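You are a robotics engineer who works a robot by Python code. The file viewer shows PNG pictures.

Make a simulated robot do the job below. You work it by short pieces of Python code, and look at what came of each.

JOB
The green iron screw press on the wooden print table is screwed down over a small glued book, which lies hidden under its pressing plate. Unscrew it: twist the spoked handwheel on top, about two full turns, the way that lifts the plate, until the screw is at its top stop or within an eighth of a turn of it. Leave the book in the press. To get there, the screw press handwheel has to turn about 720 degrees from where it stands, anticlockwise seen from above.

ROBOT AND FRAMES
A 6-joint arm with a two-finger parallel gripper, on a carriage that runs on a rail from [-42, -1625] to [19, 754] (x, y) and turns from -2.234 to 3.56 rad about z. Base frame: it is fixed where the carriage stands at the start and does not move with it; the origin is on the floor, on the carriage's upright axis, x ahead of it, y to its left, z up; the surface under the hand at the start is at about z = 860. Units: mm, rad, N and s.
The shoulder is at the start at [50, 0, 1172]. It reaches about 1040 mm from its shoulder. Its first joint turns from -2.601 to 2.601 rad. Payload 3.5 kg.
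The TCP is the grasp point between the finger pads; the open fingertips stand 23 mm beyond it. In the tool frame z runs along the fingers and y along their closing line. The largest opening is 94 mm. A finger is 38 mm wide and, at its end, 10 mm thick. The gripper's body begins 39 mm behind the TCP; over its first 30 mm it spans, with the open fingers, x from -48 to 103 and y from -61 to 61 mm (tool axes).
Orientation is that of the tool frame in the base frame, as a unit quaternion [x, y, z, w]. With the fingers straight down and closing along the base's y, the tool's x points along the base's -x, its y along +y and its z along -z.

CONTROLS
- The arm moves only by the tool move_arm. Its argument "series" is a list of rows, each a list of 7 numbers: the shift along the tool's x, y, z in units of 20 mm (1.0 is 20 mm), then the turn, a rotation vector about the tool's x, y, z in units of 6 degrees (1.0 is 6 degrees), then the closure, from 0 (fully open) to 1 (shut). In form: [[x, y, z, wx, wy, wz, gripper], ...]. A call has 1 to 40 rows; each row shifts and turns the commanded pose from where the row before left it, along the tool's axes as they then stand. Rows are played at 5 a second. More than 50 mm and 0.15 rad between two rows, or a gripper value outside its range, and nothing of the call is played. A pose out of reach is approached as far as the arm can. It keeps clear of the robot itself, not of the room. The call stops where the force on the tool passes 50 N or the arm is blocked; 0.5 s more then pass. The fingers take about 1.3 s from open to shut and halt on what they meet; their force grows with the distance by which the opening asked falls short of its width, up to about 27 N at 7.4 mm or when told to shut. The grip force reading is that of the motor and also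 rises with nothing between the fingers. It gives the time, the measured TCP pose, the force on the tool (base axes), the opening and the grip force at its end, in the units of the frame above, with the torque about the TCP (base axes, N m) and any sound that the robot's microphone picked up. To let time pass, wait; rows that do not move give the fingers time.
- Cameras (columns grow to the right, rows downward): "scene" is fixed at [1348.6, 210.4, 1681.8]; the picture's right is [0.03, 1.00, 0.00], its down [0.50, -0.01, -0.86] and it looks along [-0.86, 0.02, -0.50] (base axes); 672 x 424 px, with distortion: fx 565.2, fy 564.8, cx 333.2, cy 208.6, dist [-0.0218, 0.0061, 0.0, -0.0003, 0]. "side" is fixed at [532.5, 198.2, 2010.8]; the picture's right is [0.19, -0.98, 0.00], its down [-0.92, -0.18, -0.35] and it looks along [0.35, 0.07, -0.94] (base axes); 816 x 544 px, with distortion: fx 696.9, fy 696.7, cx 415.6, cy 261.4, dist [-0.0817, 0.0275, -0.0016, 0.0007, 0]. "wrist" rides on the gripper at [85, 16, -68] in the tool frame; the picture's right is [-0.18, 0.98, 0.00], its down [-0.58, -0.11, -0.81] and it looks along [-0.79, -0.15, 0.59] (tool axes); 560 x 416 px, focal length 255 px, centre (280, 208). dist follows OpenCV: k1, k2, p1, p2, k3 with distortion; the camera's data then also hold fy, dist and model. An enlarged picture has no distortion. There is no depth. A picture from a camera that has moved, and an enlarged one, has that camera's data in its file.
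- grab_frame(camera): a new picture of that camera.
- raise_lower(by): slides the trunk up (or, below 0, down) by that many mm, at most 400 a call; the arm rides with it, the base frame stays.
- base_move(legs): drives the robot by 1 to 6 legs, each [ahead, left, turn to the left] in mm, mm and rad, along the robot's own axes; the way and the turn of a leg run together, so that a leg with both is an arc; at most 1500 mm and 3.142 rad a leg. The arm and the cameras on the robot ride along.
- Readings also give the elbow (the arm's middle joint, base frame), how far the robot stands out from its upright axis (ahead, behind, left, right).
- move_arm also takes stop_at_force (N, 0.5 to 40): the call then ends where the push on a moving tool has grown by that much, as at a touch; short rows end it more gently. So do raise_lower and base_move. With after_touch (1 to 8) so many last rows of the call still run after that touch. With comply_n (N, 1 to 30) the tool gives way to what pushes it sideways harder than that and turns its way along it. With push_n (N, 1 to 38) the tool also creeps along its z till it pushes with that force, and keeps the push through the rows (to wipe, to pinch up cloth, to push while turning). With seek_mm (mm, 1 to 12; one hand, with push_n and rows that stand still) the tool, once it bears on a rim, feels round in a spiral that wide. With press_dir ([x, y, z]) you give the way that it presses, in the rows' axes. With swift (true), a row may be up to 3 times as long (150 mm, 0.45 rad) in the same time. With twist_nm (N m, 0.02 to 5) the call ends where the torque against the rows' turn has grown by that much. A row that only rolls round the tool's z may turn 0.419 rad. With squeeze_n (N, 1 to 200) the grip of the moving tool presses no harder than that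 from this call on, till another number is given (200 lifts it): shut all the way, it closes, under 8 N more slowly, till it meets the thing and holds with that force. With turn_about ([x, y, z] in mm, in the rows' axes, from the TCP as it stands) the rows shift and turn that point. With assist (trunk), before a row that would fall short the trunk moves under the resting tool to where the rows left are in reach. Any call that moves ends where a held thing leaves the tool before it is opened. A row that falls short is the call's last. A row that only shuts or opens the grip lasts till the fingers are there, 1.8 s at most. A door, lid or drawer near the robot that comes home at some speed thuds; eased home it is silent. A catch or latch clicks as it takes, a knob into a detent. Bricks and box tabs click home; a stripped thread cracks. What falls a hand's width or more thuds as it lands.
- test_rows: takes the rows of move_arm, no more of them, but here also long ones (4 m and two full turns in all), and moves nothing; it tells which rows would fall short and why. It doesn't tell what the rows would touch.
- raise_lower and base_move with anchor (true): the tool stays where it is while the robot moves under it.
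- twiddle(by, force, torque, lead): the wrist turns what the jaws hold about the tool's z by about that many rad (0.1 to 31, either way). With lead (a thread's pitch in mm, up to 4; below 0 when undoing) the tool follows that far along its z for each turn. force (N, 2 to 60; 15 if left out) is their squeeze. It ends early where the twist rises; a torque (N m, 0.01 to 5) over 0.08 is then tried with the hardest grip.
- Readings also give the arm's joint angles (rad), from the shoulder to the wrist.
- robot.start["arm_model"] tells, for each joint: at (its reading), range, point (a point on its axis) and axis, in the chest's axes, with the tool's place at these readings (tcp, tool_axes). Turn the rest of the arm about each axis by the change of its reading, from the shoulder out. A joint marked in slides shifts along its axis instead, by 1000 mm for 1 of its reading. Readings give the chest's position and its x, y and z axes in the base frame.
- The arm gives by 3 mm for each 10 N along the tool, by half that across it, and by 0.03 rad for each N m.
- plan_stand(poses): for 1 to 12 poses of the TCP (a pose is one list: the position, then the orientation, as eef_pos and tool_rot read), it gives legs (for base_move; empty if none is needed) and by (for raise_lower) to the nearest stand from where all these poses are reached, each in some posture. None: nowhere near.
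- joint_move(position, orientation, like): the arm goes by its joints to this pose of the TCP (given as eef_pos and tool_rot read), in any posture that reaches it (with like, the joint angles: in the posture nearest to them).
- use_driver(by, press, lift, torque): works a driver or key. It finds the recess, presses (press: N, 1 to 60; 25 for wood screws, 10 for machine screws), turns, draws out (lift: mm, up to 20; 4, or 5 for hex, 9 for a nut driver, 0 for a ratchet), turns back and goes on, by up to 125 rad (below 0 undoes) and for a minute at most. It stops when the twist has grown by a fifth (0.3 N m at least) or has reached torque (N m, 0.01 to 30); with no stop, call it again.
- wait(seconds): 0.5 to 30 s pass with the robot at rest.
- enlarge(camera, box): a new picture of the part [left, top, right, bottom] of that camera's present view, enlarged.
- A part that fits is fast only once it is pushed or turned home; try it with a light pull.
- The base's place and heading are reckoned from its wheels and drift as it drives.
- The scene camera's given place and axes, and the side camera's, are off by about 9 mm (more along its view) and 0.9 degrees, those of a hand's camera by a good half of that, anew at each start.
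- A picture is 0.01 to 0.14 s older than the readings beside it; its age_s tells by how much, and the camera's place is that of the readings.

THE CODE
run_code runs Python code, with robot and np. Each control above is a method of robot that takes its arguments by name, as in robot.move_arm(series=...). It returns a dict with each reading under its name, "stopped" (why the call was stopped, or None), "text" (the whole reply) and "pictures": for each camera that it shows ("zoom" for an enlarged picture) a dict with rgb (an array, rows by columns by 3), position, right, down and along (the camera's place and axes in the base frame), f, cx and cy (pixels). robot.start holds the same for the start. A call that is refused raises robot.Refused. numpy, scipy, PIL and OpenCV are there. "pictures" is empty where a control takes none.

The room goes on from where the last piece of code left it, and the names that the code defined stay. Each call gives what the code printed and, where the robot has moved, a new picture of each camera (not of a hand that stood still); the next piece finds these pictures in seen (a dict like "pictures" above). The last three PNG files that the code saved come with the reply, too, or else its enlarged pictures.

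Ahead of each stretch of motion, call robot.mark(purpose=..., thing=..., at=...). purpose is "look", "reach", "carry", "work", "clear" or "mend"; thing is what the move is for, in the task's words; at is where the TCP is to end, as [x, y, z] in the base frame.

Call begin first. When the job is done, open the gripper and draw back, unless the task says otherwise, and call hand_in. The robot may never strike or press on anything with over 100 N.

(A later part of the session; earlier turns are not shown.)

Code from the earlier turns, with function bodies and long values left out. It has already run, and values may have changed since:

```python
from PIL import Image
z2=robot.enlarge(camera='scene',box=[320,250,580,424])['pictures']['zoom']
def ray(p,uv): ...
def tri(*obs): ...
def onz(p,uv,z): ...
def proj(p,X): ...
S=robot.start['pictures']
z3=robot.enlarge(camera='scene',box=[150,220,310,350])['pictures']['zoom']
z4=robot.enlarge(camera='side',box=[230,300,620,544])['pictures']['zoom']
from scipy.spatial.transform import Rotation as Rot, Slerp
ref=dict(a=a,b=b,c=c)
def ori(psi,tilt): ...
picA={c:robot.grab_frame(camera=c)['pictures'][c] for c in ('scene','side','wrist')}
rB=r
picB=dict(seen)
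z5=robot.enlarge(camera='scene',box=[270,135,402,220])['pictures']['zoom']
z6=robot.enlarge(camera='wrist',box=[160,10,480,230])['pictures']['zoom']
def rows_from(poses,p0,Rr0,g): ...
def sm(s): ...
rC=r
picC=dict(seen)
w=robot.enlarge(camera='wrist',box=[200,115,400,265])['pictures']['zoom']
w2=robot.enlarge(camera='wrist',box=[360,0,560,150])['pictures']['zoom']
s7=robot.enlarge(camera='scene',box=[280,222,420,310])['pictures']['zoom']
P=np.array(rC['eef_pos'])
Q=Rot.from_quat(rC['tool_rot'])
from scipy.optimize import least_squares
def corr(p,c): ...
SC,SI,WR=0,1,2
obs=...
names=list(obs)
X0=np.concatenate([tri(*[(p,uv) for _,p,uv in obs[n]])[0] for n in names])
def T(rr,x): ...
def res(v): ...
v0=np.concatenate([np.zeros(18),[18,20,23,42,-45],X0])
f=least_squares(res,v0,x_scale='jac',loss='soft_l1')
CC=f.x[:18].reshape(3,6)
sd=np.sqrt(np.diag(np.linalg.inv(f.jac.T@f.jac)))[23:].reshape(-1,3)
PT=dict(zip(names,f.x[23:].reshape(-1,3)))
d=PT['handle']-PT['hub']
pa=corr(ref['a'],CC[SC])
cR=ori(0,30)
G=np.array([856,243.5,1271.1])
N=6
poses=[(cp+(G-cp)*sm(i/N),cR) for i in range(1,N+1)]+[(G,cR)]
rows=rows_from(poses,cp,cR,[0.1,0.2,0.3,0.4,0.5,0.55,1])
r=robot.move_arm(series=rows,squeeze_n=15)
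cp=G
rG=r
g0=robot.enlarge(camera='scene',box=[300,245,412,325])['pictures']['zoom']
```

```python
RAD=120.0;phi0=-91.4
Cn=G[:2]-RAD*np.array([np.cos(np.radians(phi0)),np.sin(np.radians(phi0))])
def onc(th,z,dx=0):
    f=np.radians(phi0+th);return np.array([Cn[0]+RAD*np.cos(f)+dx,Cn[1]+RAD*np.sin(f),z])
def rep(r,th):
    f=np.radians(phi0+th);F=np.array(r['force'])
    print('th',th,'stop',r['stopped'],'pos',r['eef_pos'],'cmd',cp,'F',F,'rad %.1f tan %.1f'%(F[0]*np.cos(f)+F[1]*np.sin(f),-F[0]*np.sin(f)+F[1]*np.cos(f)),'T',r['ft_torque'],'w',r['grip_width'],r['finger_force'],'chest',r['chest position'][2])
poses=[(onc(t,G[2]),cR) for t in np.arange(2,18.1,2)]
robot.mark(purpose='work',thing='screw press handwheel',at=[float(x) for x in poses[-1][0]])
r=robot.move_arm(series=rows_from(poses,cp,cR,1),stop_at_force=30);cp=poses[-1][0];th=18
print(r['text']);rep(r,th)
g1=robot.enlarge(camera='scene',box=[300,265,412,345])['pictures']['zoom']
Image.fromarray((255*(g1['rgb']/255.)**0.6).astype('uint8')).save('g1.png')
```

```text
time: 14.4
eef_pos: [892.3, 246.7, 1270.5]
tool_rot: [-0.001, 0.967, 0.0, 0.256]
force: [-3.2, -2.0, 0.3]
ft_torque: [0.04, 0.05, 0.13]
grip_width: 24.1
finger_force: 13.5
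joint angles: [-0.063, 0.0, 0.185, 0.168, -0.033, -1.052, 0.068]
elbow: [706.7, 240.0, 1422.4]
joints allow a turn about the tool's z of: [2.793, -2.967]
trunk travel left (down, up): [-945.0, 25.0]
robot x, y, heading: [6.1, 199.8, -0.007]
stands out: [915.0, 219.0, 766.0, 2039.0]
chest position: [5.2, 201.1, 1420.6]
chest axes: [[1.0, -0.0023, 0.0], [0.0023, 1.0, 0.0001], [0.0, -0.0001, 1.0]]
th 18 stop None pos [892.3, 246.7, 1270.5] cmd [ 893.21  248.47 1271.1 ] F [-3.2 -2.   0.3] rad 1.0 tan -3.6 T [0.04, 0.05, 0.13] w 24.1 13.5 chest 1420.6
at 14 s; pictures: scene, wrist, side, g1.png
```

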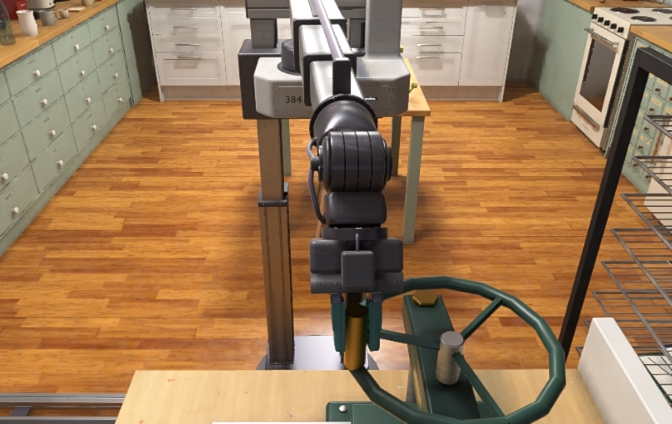

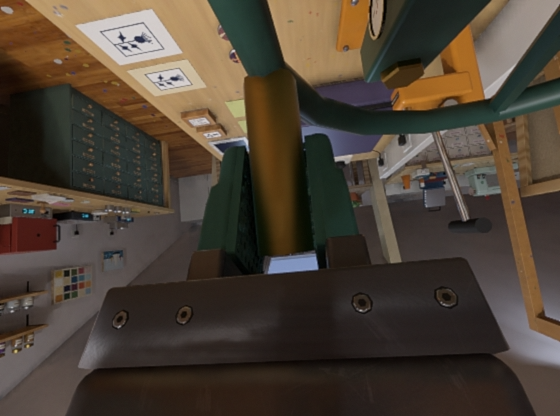

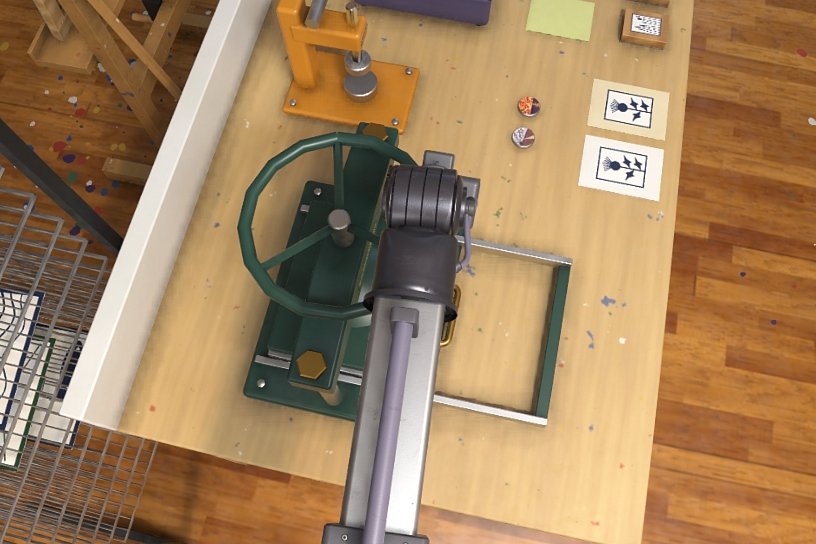

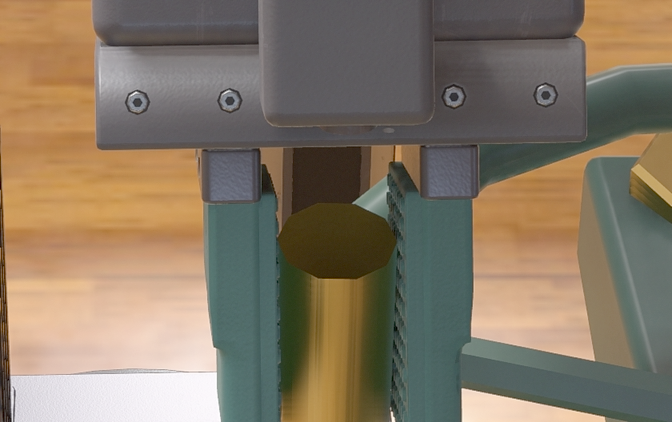

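```python
r1=r
for g,uv,rr in ((g0,(308,241),rG),(g1,(337,241),r1)):
    X=onz(corr(g,CC[SC]),uv,1288.2);print(X,rr['eef_pos'],np.degrees(np.arctan2(X[1]-Cn[1],X[0]-Cn[0])))
def hubpic(name='hub.png'):
    c=robot.enlarge(camera='scene',box=[395,312,507,384])['pictures']['zoom'];Image.fromarray(c['rgb']).save(name);return c
h1=hubpic()
print([ (dz,proj(corr(h1,CC[SC]),PT['hub']+[0,0,dz])) for dz in (0,1,5,10)],proj(corr(ref['c'],CC[SC]),PT['hub']))
```

```text
[ 855.71  243.59 1288.2 ] [856.2, 241.5, 1270.4] -91.53753308483302
[ 889.37  247.37 1288.2 ] [892.3, 246.7, 1270.5] -75.30987370112608
[(0, array([345.29, 153.63])), (1, array([345.83, 149.88])), (5, array([348.  , 134.81])), (10, array([350.73, 115.84]))] [345.29  95.03]
at 14 s; pictures: hub.png
```

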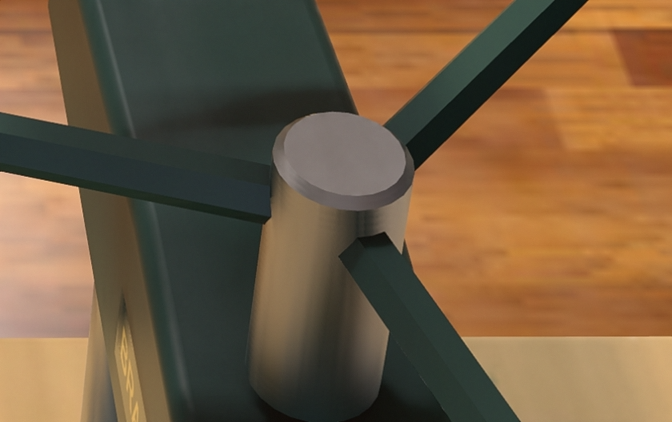

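```python
def ell(phi,z=1271.1):
    f=np.radians(phi);return np.array([Cn[0]+(RAD+12)*np.cos(f),Cn[1]+RAD*np.sin(f),z])
def ramp(a,b,n):
    v=np.ones(n);v[:3]=[.3,.6,.85];v[-3:]=[.85,.6,.3];return a+(b-a)*np.cumsum(v)/v.sum()
ph=-75.0
poses=[(ell(p),cR) for p in ramp(ph,150,40)]
rows=rows_from(poses,cp,cR,1)
t=robot.test_rows(series=rows)['text'];print(t)
if 'fall short' not in t:
    robot.mark(purpose='work',thing='screw press handwheel',at=[float(x) for x in poses[-1][0]])
    r=robot.move_arm(series=rows);cp=poses[-1][0];ph=150
    print(r['text']);rep(r,ph-phi0)
    def grippic(name='g.png'):
        u,v=proj(S['scene'],r['eef_pos']);g=robot.enlarge(camera='scene',box=[int(u-56),int(v-45),int(u+56),int(min(424,v+35))])['pictures']['zoom']
        Image.fromarray((255*(g['rgb']/255.)**0.7).astype('uint8')).save(name);return g
    g2=grippic();h2=hubpic()
```

```text
every row is in reach
time: 22.7
eef_pos: [747.9, 422.9, 1271.5]
tool_rot: [-0.002, 0.966, 0.001, 0.257]
force: [5.5, 0.4, -0.2]
ft_torque: [0.02, 0.03, 0.15]
grip_width: 24.1
finger_force: 13.1
joint angles: [-0.353, 0.0, 0.126, 0.119, -0.192, -1.082, 0.393]
elbow: [569.1, 386.2, 1422.2]
joints allow a turn about the tool's z of: [2.618, -3.316]
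trunk travel left (down, up): [-945.0, 25.0]
robot x, y, heading: [6.1, 199.9, -0.007]
stands out: [770.0, 219.0, 766.0, 2039.0]
chest position: [5.3, 201.0, 1420.1]
chest axes: [[1.0, -0.0021, -0.0007], [0.0021, 1.0, -0.0001], [0.0007, 0.0001, 1.0]]
th 241.4 stop None pos [747.9, 422.9, 1271.5] cmd [ 744.62  423.46 1271.1 ] F [ 5.5  0.4 -0.2] rad -4.6 tan -3.1 T [0.02, 0.03, 0.15] w 24.1 13.1 chest 1420.1
at 23 s; pictures: scene, wrist, side, g.png, hub.png
```

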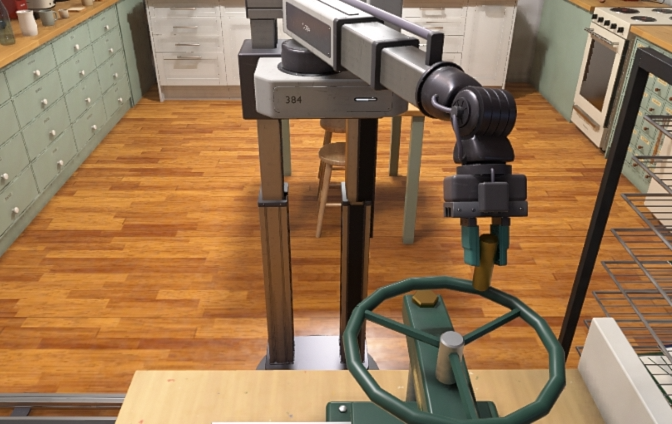

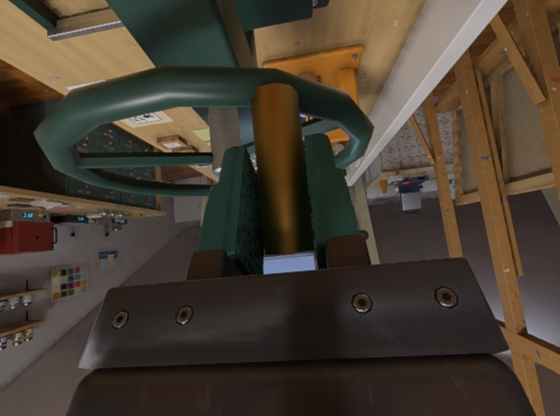

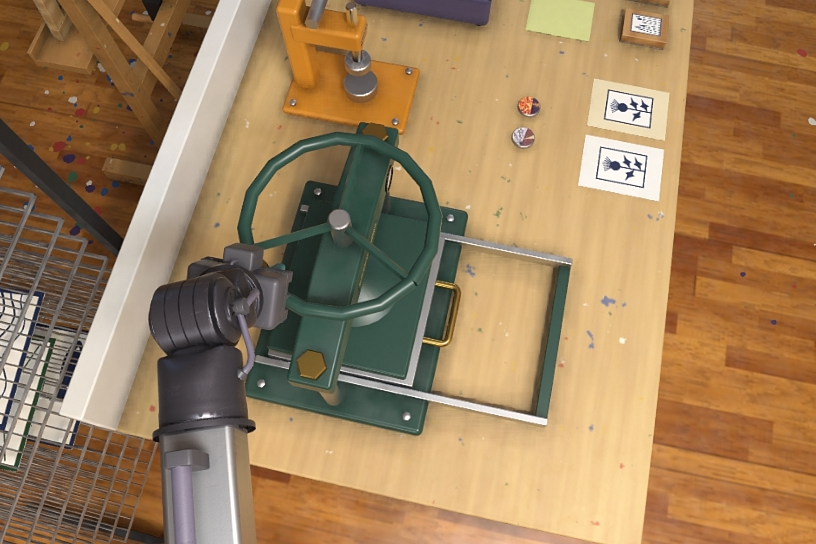

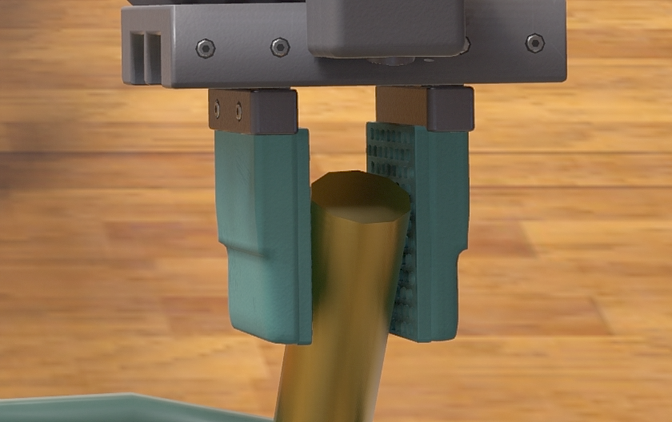

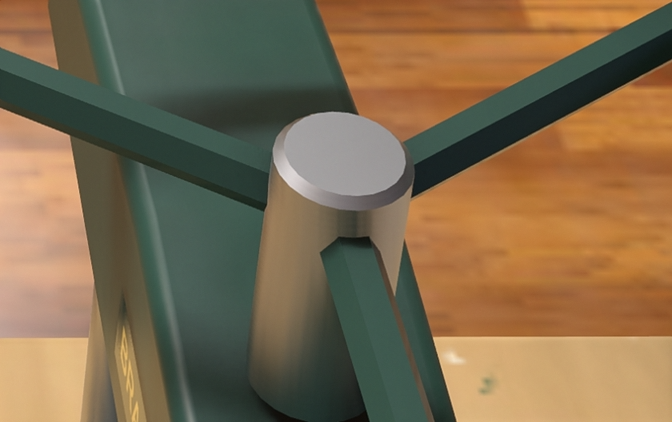

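```python
for tgt,n in ((365,38),(580,38)):
    poses=[(ell(p),cR) for p in ramp(ph,tgt,n)]
    robot.mark(purpose='work',thing='screw press handwheel',at=[float(x) for x in poses[-1][0]])
    r=robot.move_arm(series=rows_from(poses,cp,cR,1));cp=poses[-1][0];ph=tgt
    rep(r,ph-phi0)
    if r['stopped'] or np.linalg.norm(r['force'])>15 or abs(r['grip_width']-24)>2: print(r['text']);break
g3=grippic()
z4b=robot.enlarge(camera='side',box=[230,300,620,544])['pictures']['zoom'];Image.fromarray(z4b['rgb']).save('z4b.png')
```

```text
th 456.4 stop None pos [991.0, 371.4, 1272.0] cmd [ 990.43  373.92 1271.1 ] F [ 2.5 -3.3  0.5] rad 2.2 tan -3.5 T [-0.03, 0.04, 0.24] w 24.1 13.4 chest 1419.7
th 671.4 stop None pos [756.9, 286.0, 1271.7] cmd [ 757.81  286.33 1271.1 ] F [-4.7  1.5 -0.7] rad 2.6 tan -4.2 T [0.0, 0.03, 0.19] w 24.1 13.3 chest 1420.1
at 38 s; pictures: scene, wrist, side, g.png, z4b.png
```

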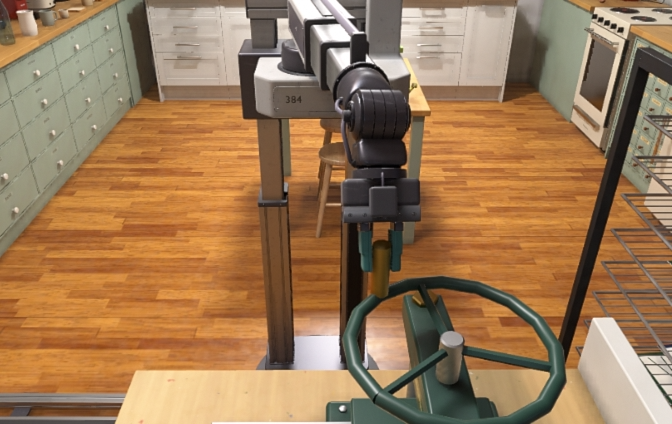

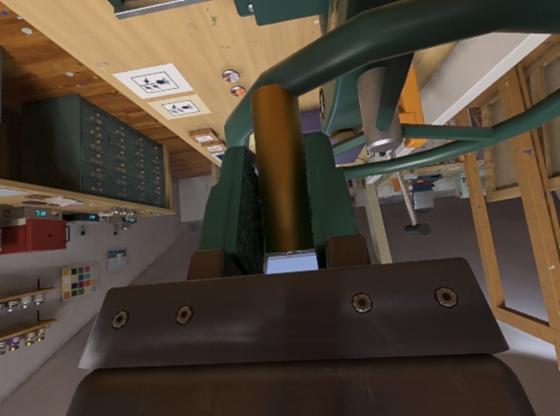

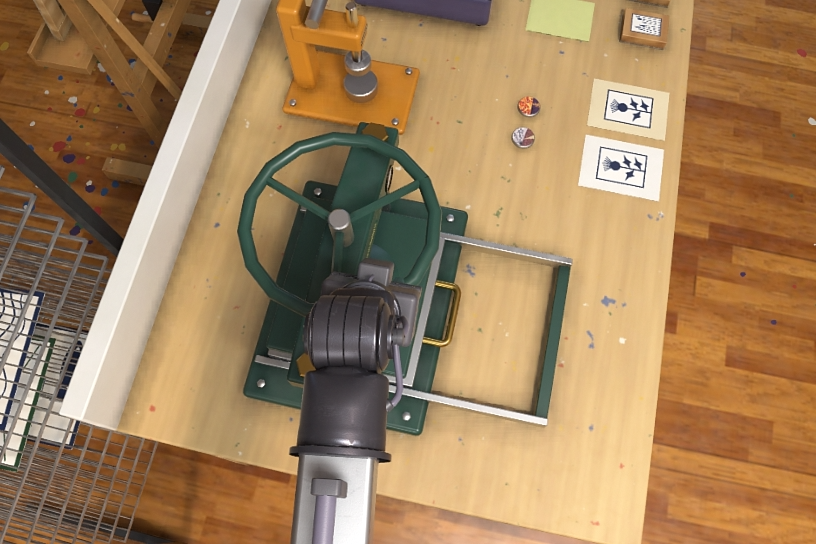

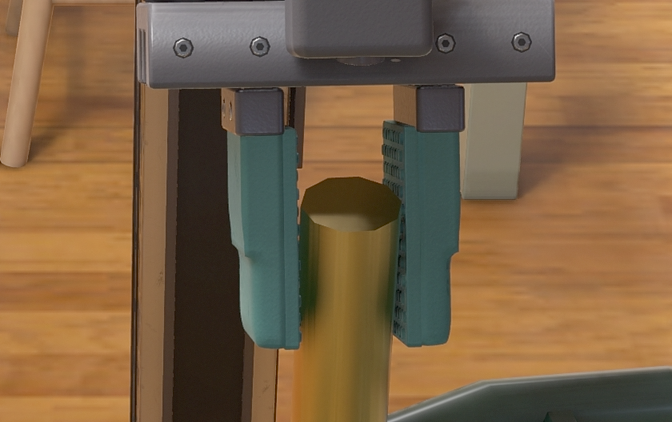

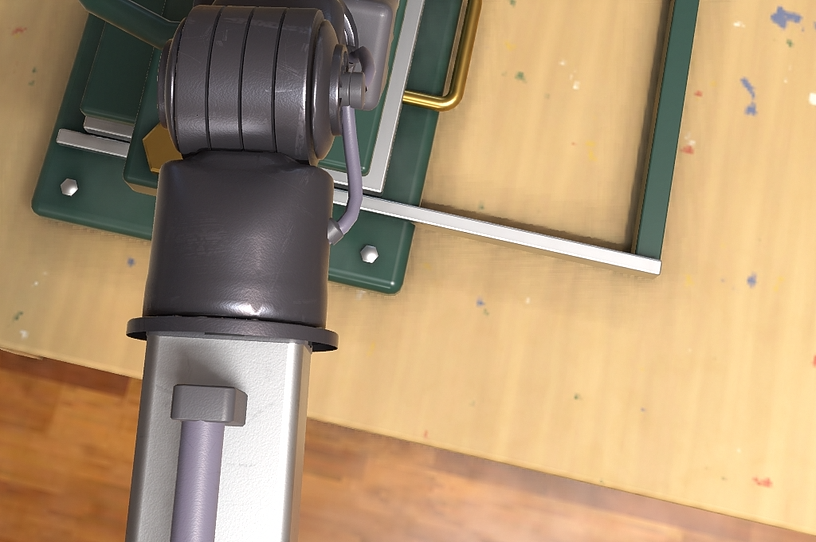

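```python
phs=np.arange(582,636.1,2)
poses=[(ell(p),cR) for p in phs]
robot.mark(purpose='work',thing='screw press handwheel',at=[float(x) for x in ell(630)])
r=robot.move_arm(series=rows_from(poses,cp,cR,1),stop_at_force=6)
print(r['text'])
g4=grippic()
P=np.array(r['eef_pos']);print(np.degrees(np.arctan2((P[1]-Cn[1])/120,(P[0]-Cn[0])/132))+720-phi0)
h4=robot.enlarge(camera='scene',box=[320,250,580,424])['pictures']['zoom'];Image.fromarray(h4['rgb']).save('h4.png')
```

```text
time: 43.0
eef_pos: [826.9, 246.3, 1272.2]
tool_rot: [-0.002, 0.966, 0.001, 0.258]
force: [2.3, 0.0, 2.5]
ft_torque: [-0.03, -0.02, 0.02]
grip_width: 24.0
finger_force: 13.5
joint angles: [-0.066, 0.0, 0.147, 0.141, -0.035, -1.051, 0.072]
elbow: [642.6, 236.6, 1421.8]
joints allow a turn about the tool's z of: [2.793, -2.967]
trunk travel left (down, up): [-946.0, 24.0]
robot x, y, heading: [6.1, 199.8, -0.007]
stands out: [850.0, 218.0, 766.0, 2039.0]
chest position: [5.2, 201.6, 1420.1]
chest axes: [[1.0, -0.0023, 0.0001], [0.0023, 1.0, -0.0001], [-0.0001, 0.0001, 1.0]]
stopped in row 20: the force on the tool changed by as much as was asked; the commanded pose now lies on the row's line, as far along as the tool got
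707.4425658089237
at 43 s; pictures: scene, wrist, side, g.png, h4.png
```

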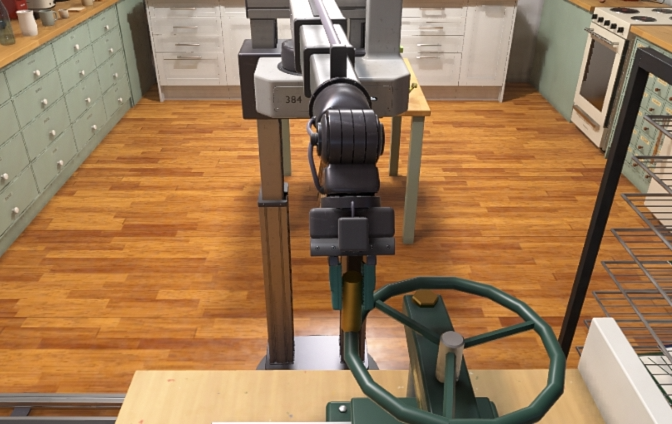

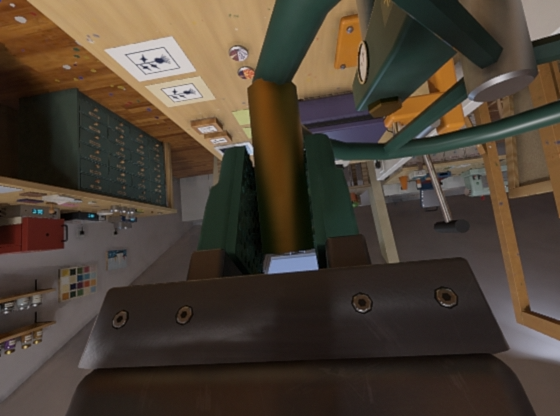

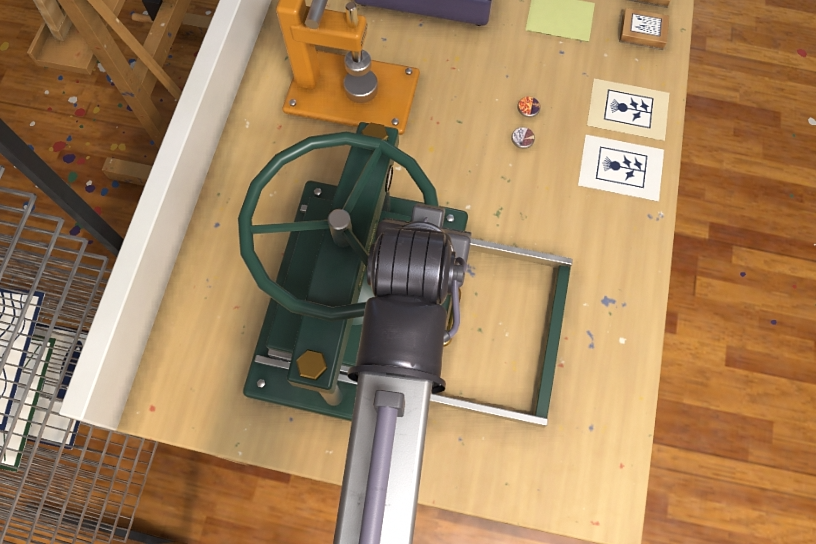

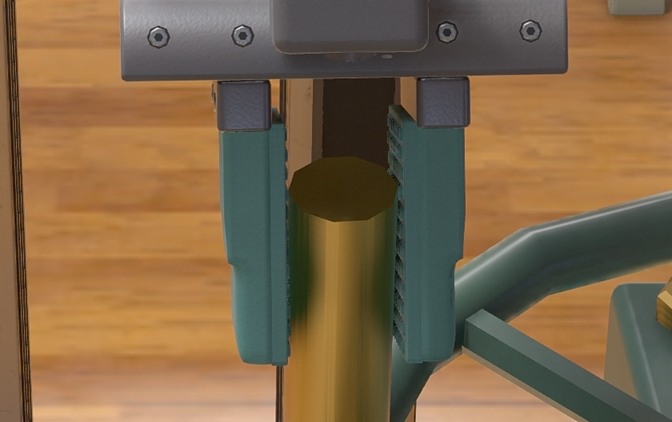

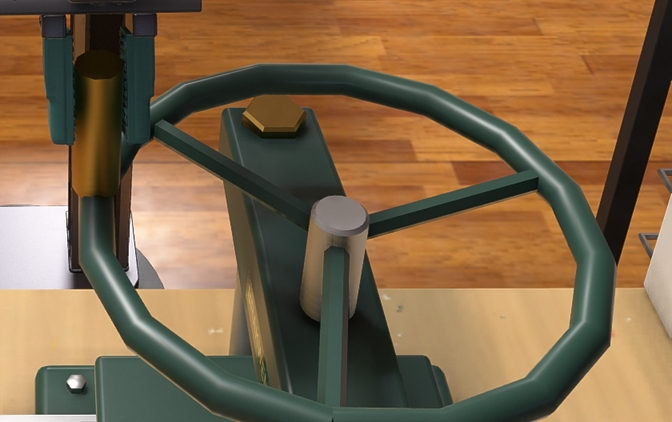

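```python
X=onz(corr(g4,CC[SC]),(343,188),1288.2);print(X,np.degrees(np.arctan2(X[1]-Cn[1],X[0]-Cn[0]))+720-phi0)
X3=onz(corr(g3,CC[SC]),(351,204),1288.2);print(X3,np.degrees(np.arctan2(X3[1]-Cn[1],X3[0]-Cn[0]))+720-phi0)
```

```text
[ 830.25  246.87 1288.2 ] 707.5798773602057
[ 765.86  287.42 1288.2 ] 670.6501350073876
at 43 s; pictures: none, as the robot has not moved
```

```python
ph=707.6+phi0;cp=ell(ph)
poses=[(ell(p),cR) for p in np.linspace(ph,634,13)[1:]]
robot.mark(purpose='work',thing='screw press handwheel',at=[float(x) for x in ell(631)])
r=robot.move_arm(series=rows_from(poses,cp,cR,1),stop_at_force=14)
print(r['text'])
g5=grippic()
P=np.array(r['eef_pos']);print(np.degrees(np.arctan2((P[1]-Cn[1])/120,(P[0]-Cn[0])/132))+720-phi0)
h5=robot.enlarge(camera='scene',box=[320,250,580,424])['pictures']['zoom'];Image.fromarray(h5['rgb']).save('h5.png')
```

```text
time: 45.8
eef_pos: [854.5, 242.3, 1272.3]
tool_rot: [-0.001, 0.966, 0.001, 0.258]
force: [3.5, 0.8, 12.7]
ft_torque: [0.01, 0.06, -0.04]
grip_width: 24.0
finger_force: 13.8
joint angles: [-0.059, 0.0, 0.161, 0.155, -0.031, -1.052, 0.065]
elbow: [672.1, 236.3, 1423.4]
joints allow a turn about the tool's z of: [2.793, -2.967]
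trunk travel left (down, up): [-945.0, 25.0]
robot x, y, heading: [6.1, 199.8, -0.007]
stands out: [878.0, 219.0, 766.0, 2039.0]
chest position: [4.6, 201.7, 1420.3]
chest axes: [[1.0, -0.0023, 0.0006], [0.0023, 1.0, -0.0001], [-0.0006, 0.0001, 1.0]]
stopped in row 11: the force on the tool changed by as much as was asked; the commanded pose now lies on the row's line, as far along as the tool got
719.4954960322783
at 46 s; pictures: scene, wrist, side, g.png, h5.png
```

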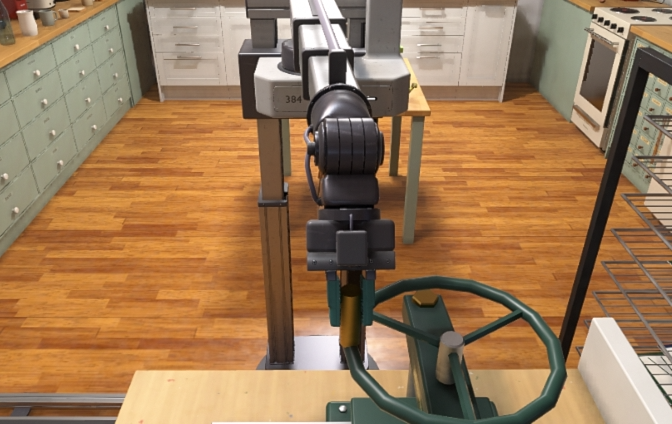

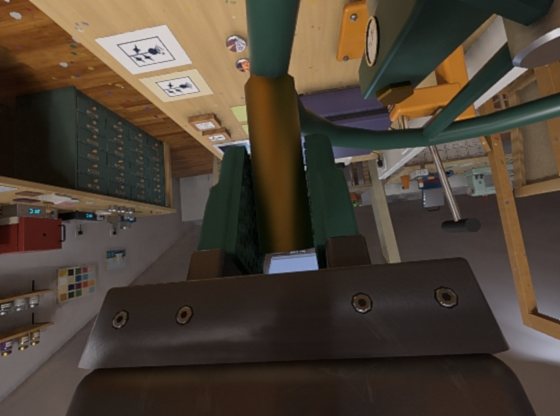

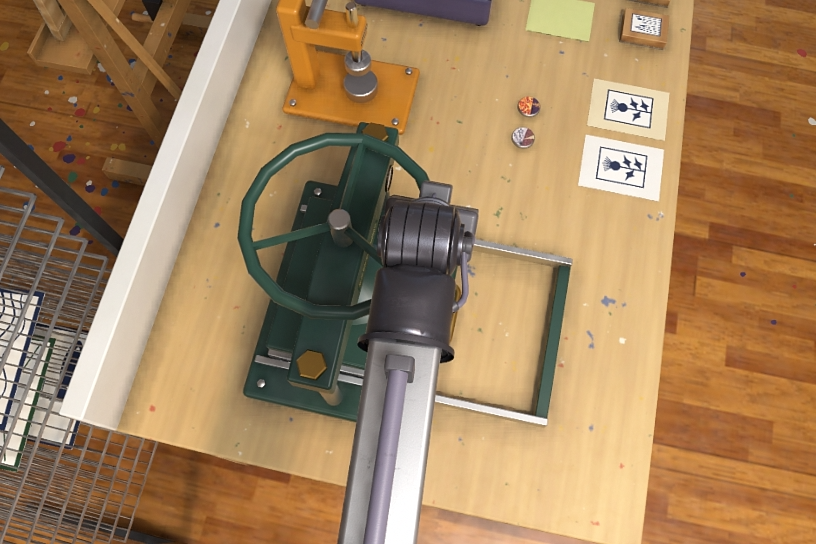

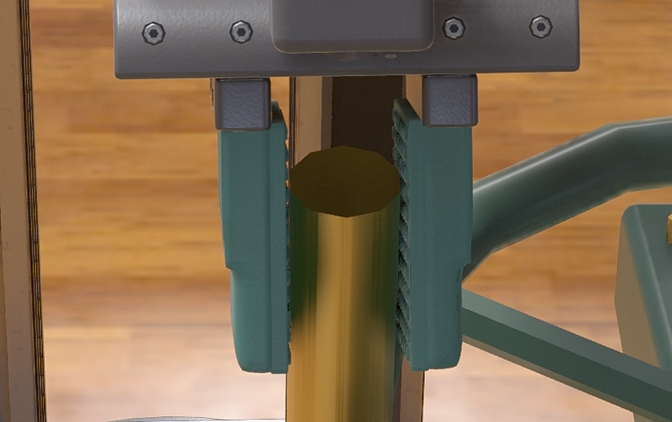

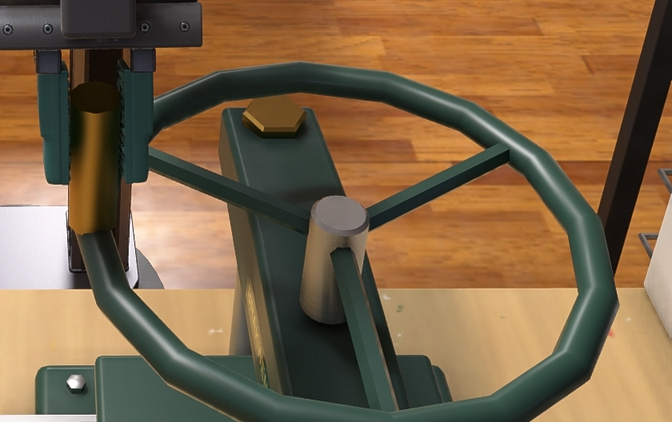

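```python
cp=np.array([854.5,243.0,1271.1]);E=np.array([665,243.0,1271.1])
N=12;poses=[(cp,cR)]+[(cp+(E-cp)*sm(i/N),cR) for i in range(1,N+1)]
robot.mark(purpose='clear',thing='screw press handwheel',at=[float(x) for x in E])
r=robot.move_arm(series=rows_from(poses,cp,cR,[0.4]+[0]*N));print(r['text'])
h6=robot.enlarge(camera='scene',box=[320,250,580,424])['pictures']['zoom'];Image.fromarray(h6['rgb']).save('h6.png')
z4c=robot.enlarge(camera='side',box=[230,300,620,544])['pictures']['zoom'];Image.fromarray(z4c['rgb']).save('z4c.png')
```

```text
time: 49.3
eef_pos: [706.0, 241.9, 1271.3]
tool_rot: [0.0, 0.966, 0.0, 0.259]
force: [0.9, 0.2, -0.4]
ft_torque: [0.0, 0.0, 0.01]
grip_width: 93.8
finger_force: 0.1
joint angles: [-0.075, 0.0, 0.086, 0.08, -0.042, -1.049, 0.086]
elbow: [519.3, 235.4, 1423.1]
out of reach, approached as far as the arm can: row 10 (row 10: the arm can't take that pose from this posture; short by 10.0 mm and 0.0 rad)
joints allow a turn about the tool's z of: [2.793, -2.967]
trunk travel left (down, up): [-946.0, 24.0]
robot x, y, heading: [6.1, 199.8, -0.007]
stands out: [729.0, 218.0, 766.0, 2039.0]
chest position: [6.0, 201.4, 1421.8]
chest axes: [[1.0, -0.0022, -0.0002], [0.0022, 1.0, 0.0], [0.0002, 0.0, 1.0]]
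at 49 s; pictures: scene, wrist, side, h6.png, z4c.png
```

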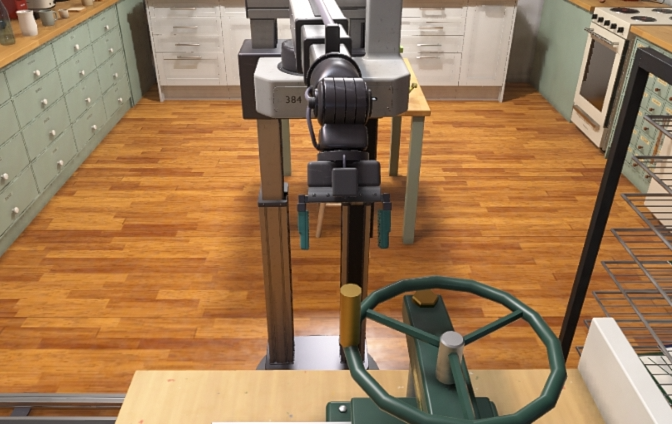

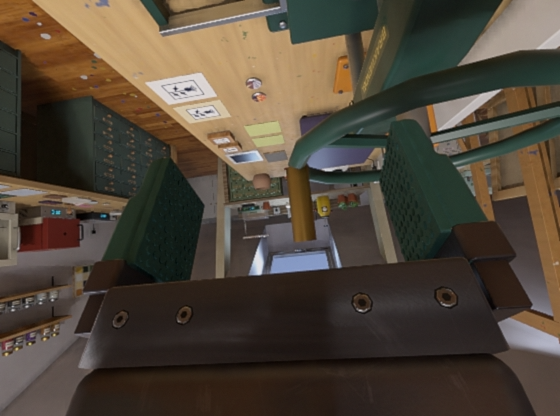

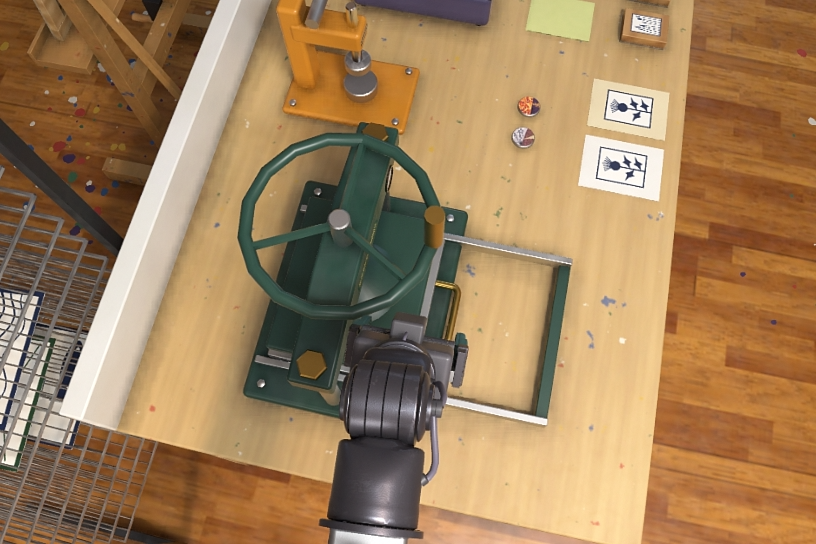

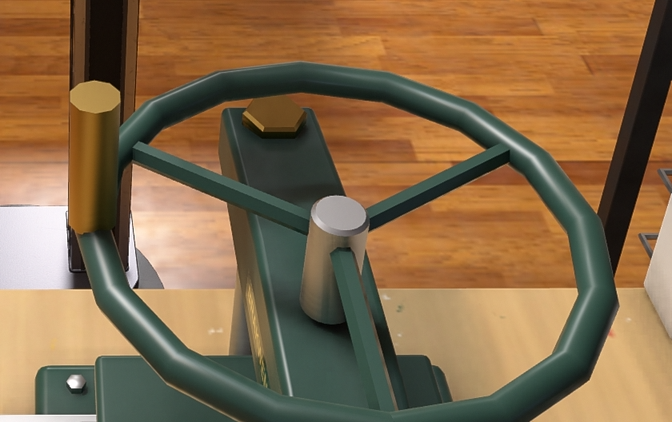

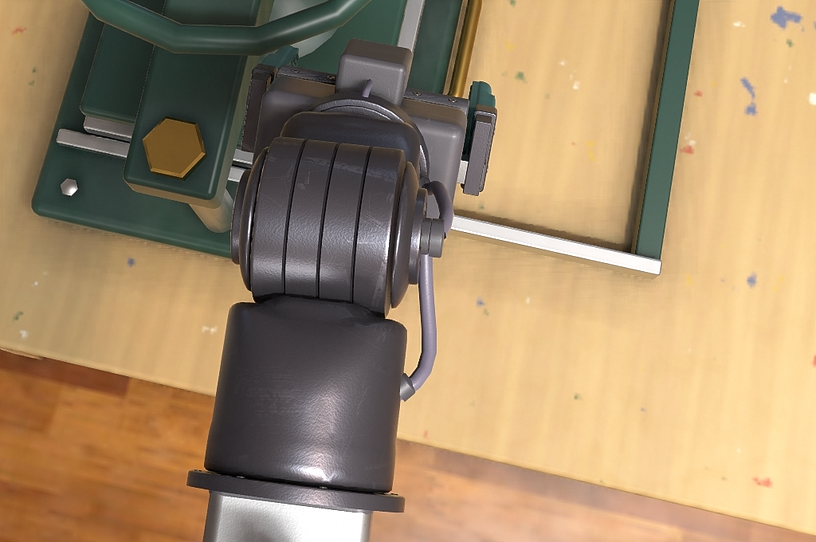

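```python
cp=np.array([706,242.0,1271.3]);E=np.array([645,242.0,1271.8])
N=6;poses=[(cp+(E-cp)*sm(i/N),cR) for i in range(1,N+1)]
rows=rows_from(poses,cp,cR,0)
t=robot.test_rows(series=rows)['text'];print(t)
if 'fall short' not in t:
    robot.mark(purpose='clear',thing='screw press handwheel',at=[float(x) for x in E])
    r=robot.move_arm(series=rows);print(r['text'])
h7=robot.enlarge(camera='side',box=[220,100,480,340])['pictures']['zoom'];Image.fromarray(h7['rgb']).save('h7.png')
```

```text
every row is in reach
time: 51.1
eef_pos: [645.4, 241.5, 1271.4]
tool_rot: [0.0, 0.966, 0.0, 0.259]
force: [-0.3, 0.3, -0.1]
ft_torque: [-0.01, -0.03, 0.0]
grip_width: 93.8
finger_force: 0.0
joint angles: [-0.084, 0.0, 0.056, 0.051, -0.047, -1.049, 0.094]
elbow: [461.2, 232.6, 1421.5]
joints allow a turn about the tool's z of: [0.0, 0.0]
trunk travel left (down, up): [-946.0, 24.0]
robot x, y, heading: [6.1, 199.8, -0.007]
stands out: [668.0, 219.0, 766.0, 2039.0]
chest position: [5.7, 201.4, 1421.8]
chest axes: [[1.0, -0.0022, 0.0], [0.0022, 1.0, 0.0], [0.0, 0.0, 1.0]]
at 51 s; pictures: scene, wrist, side, h7.png
```

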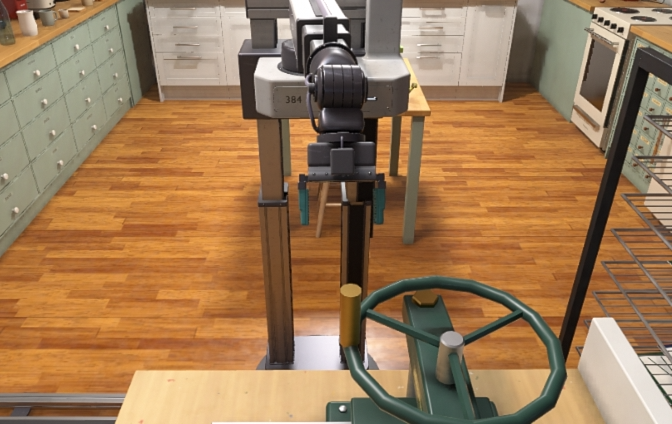

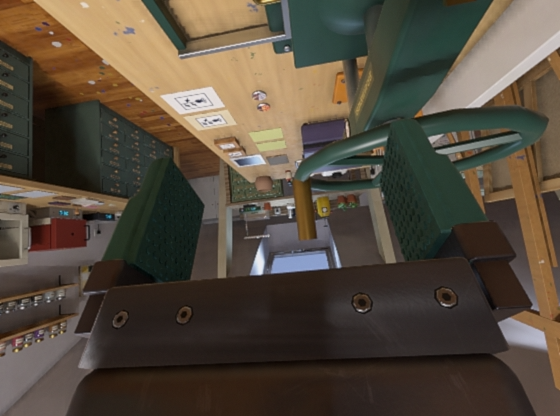

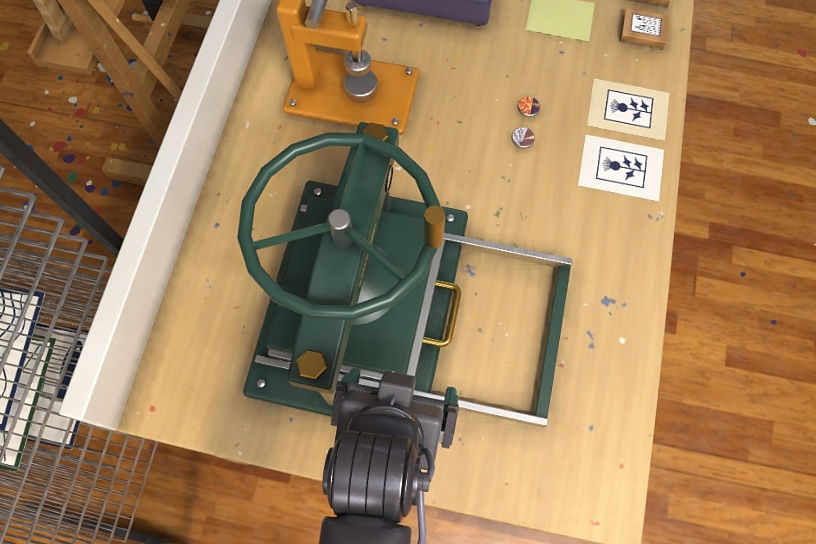

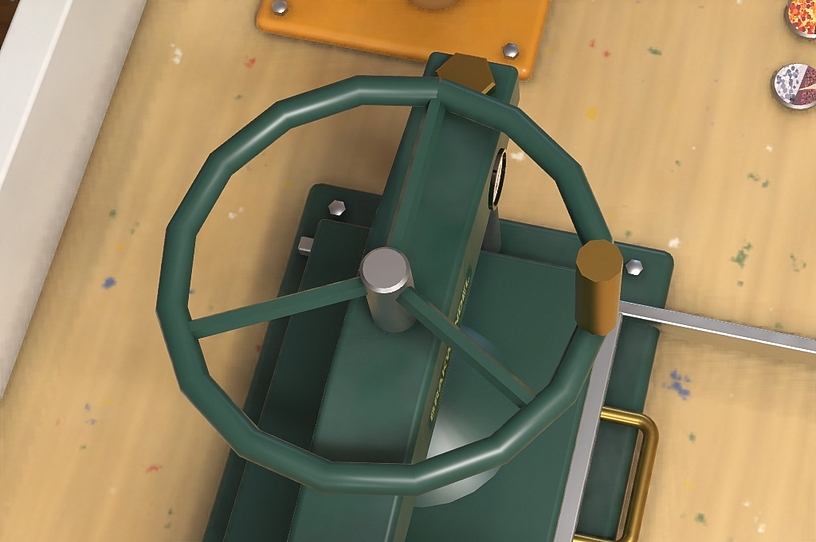

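Request:
hand_in()

```text
Handed in.
```

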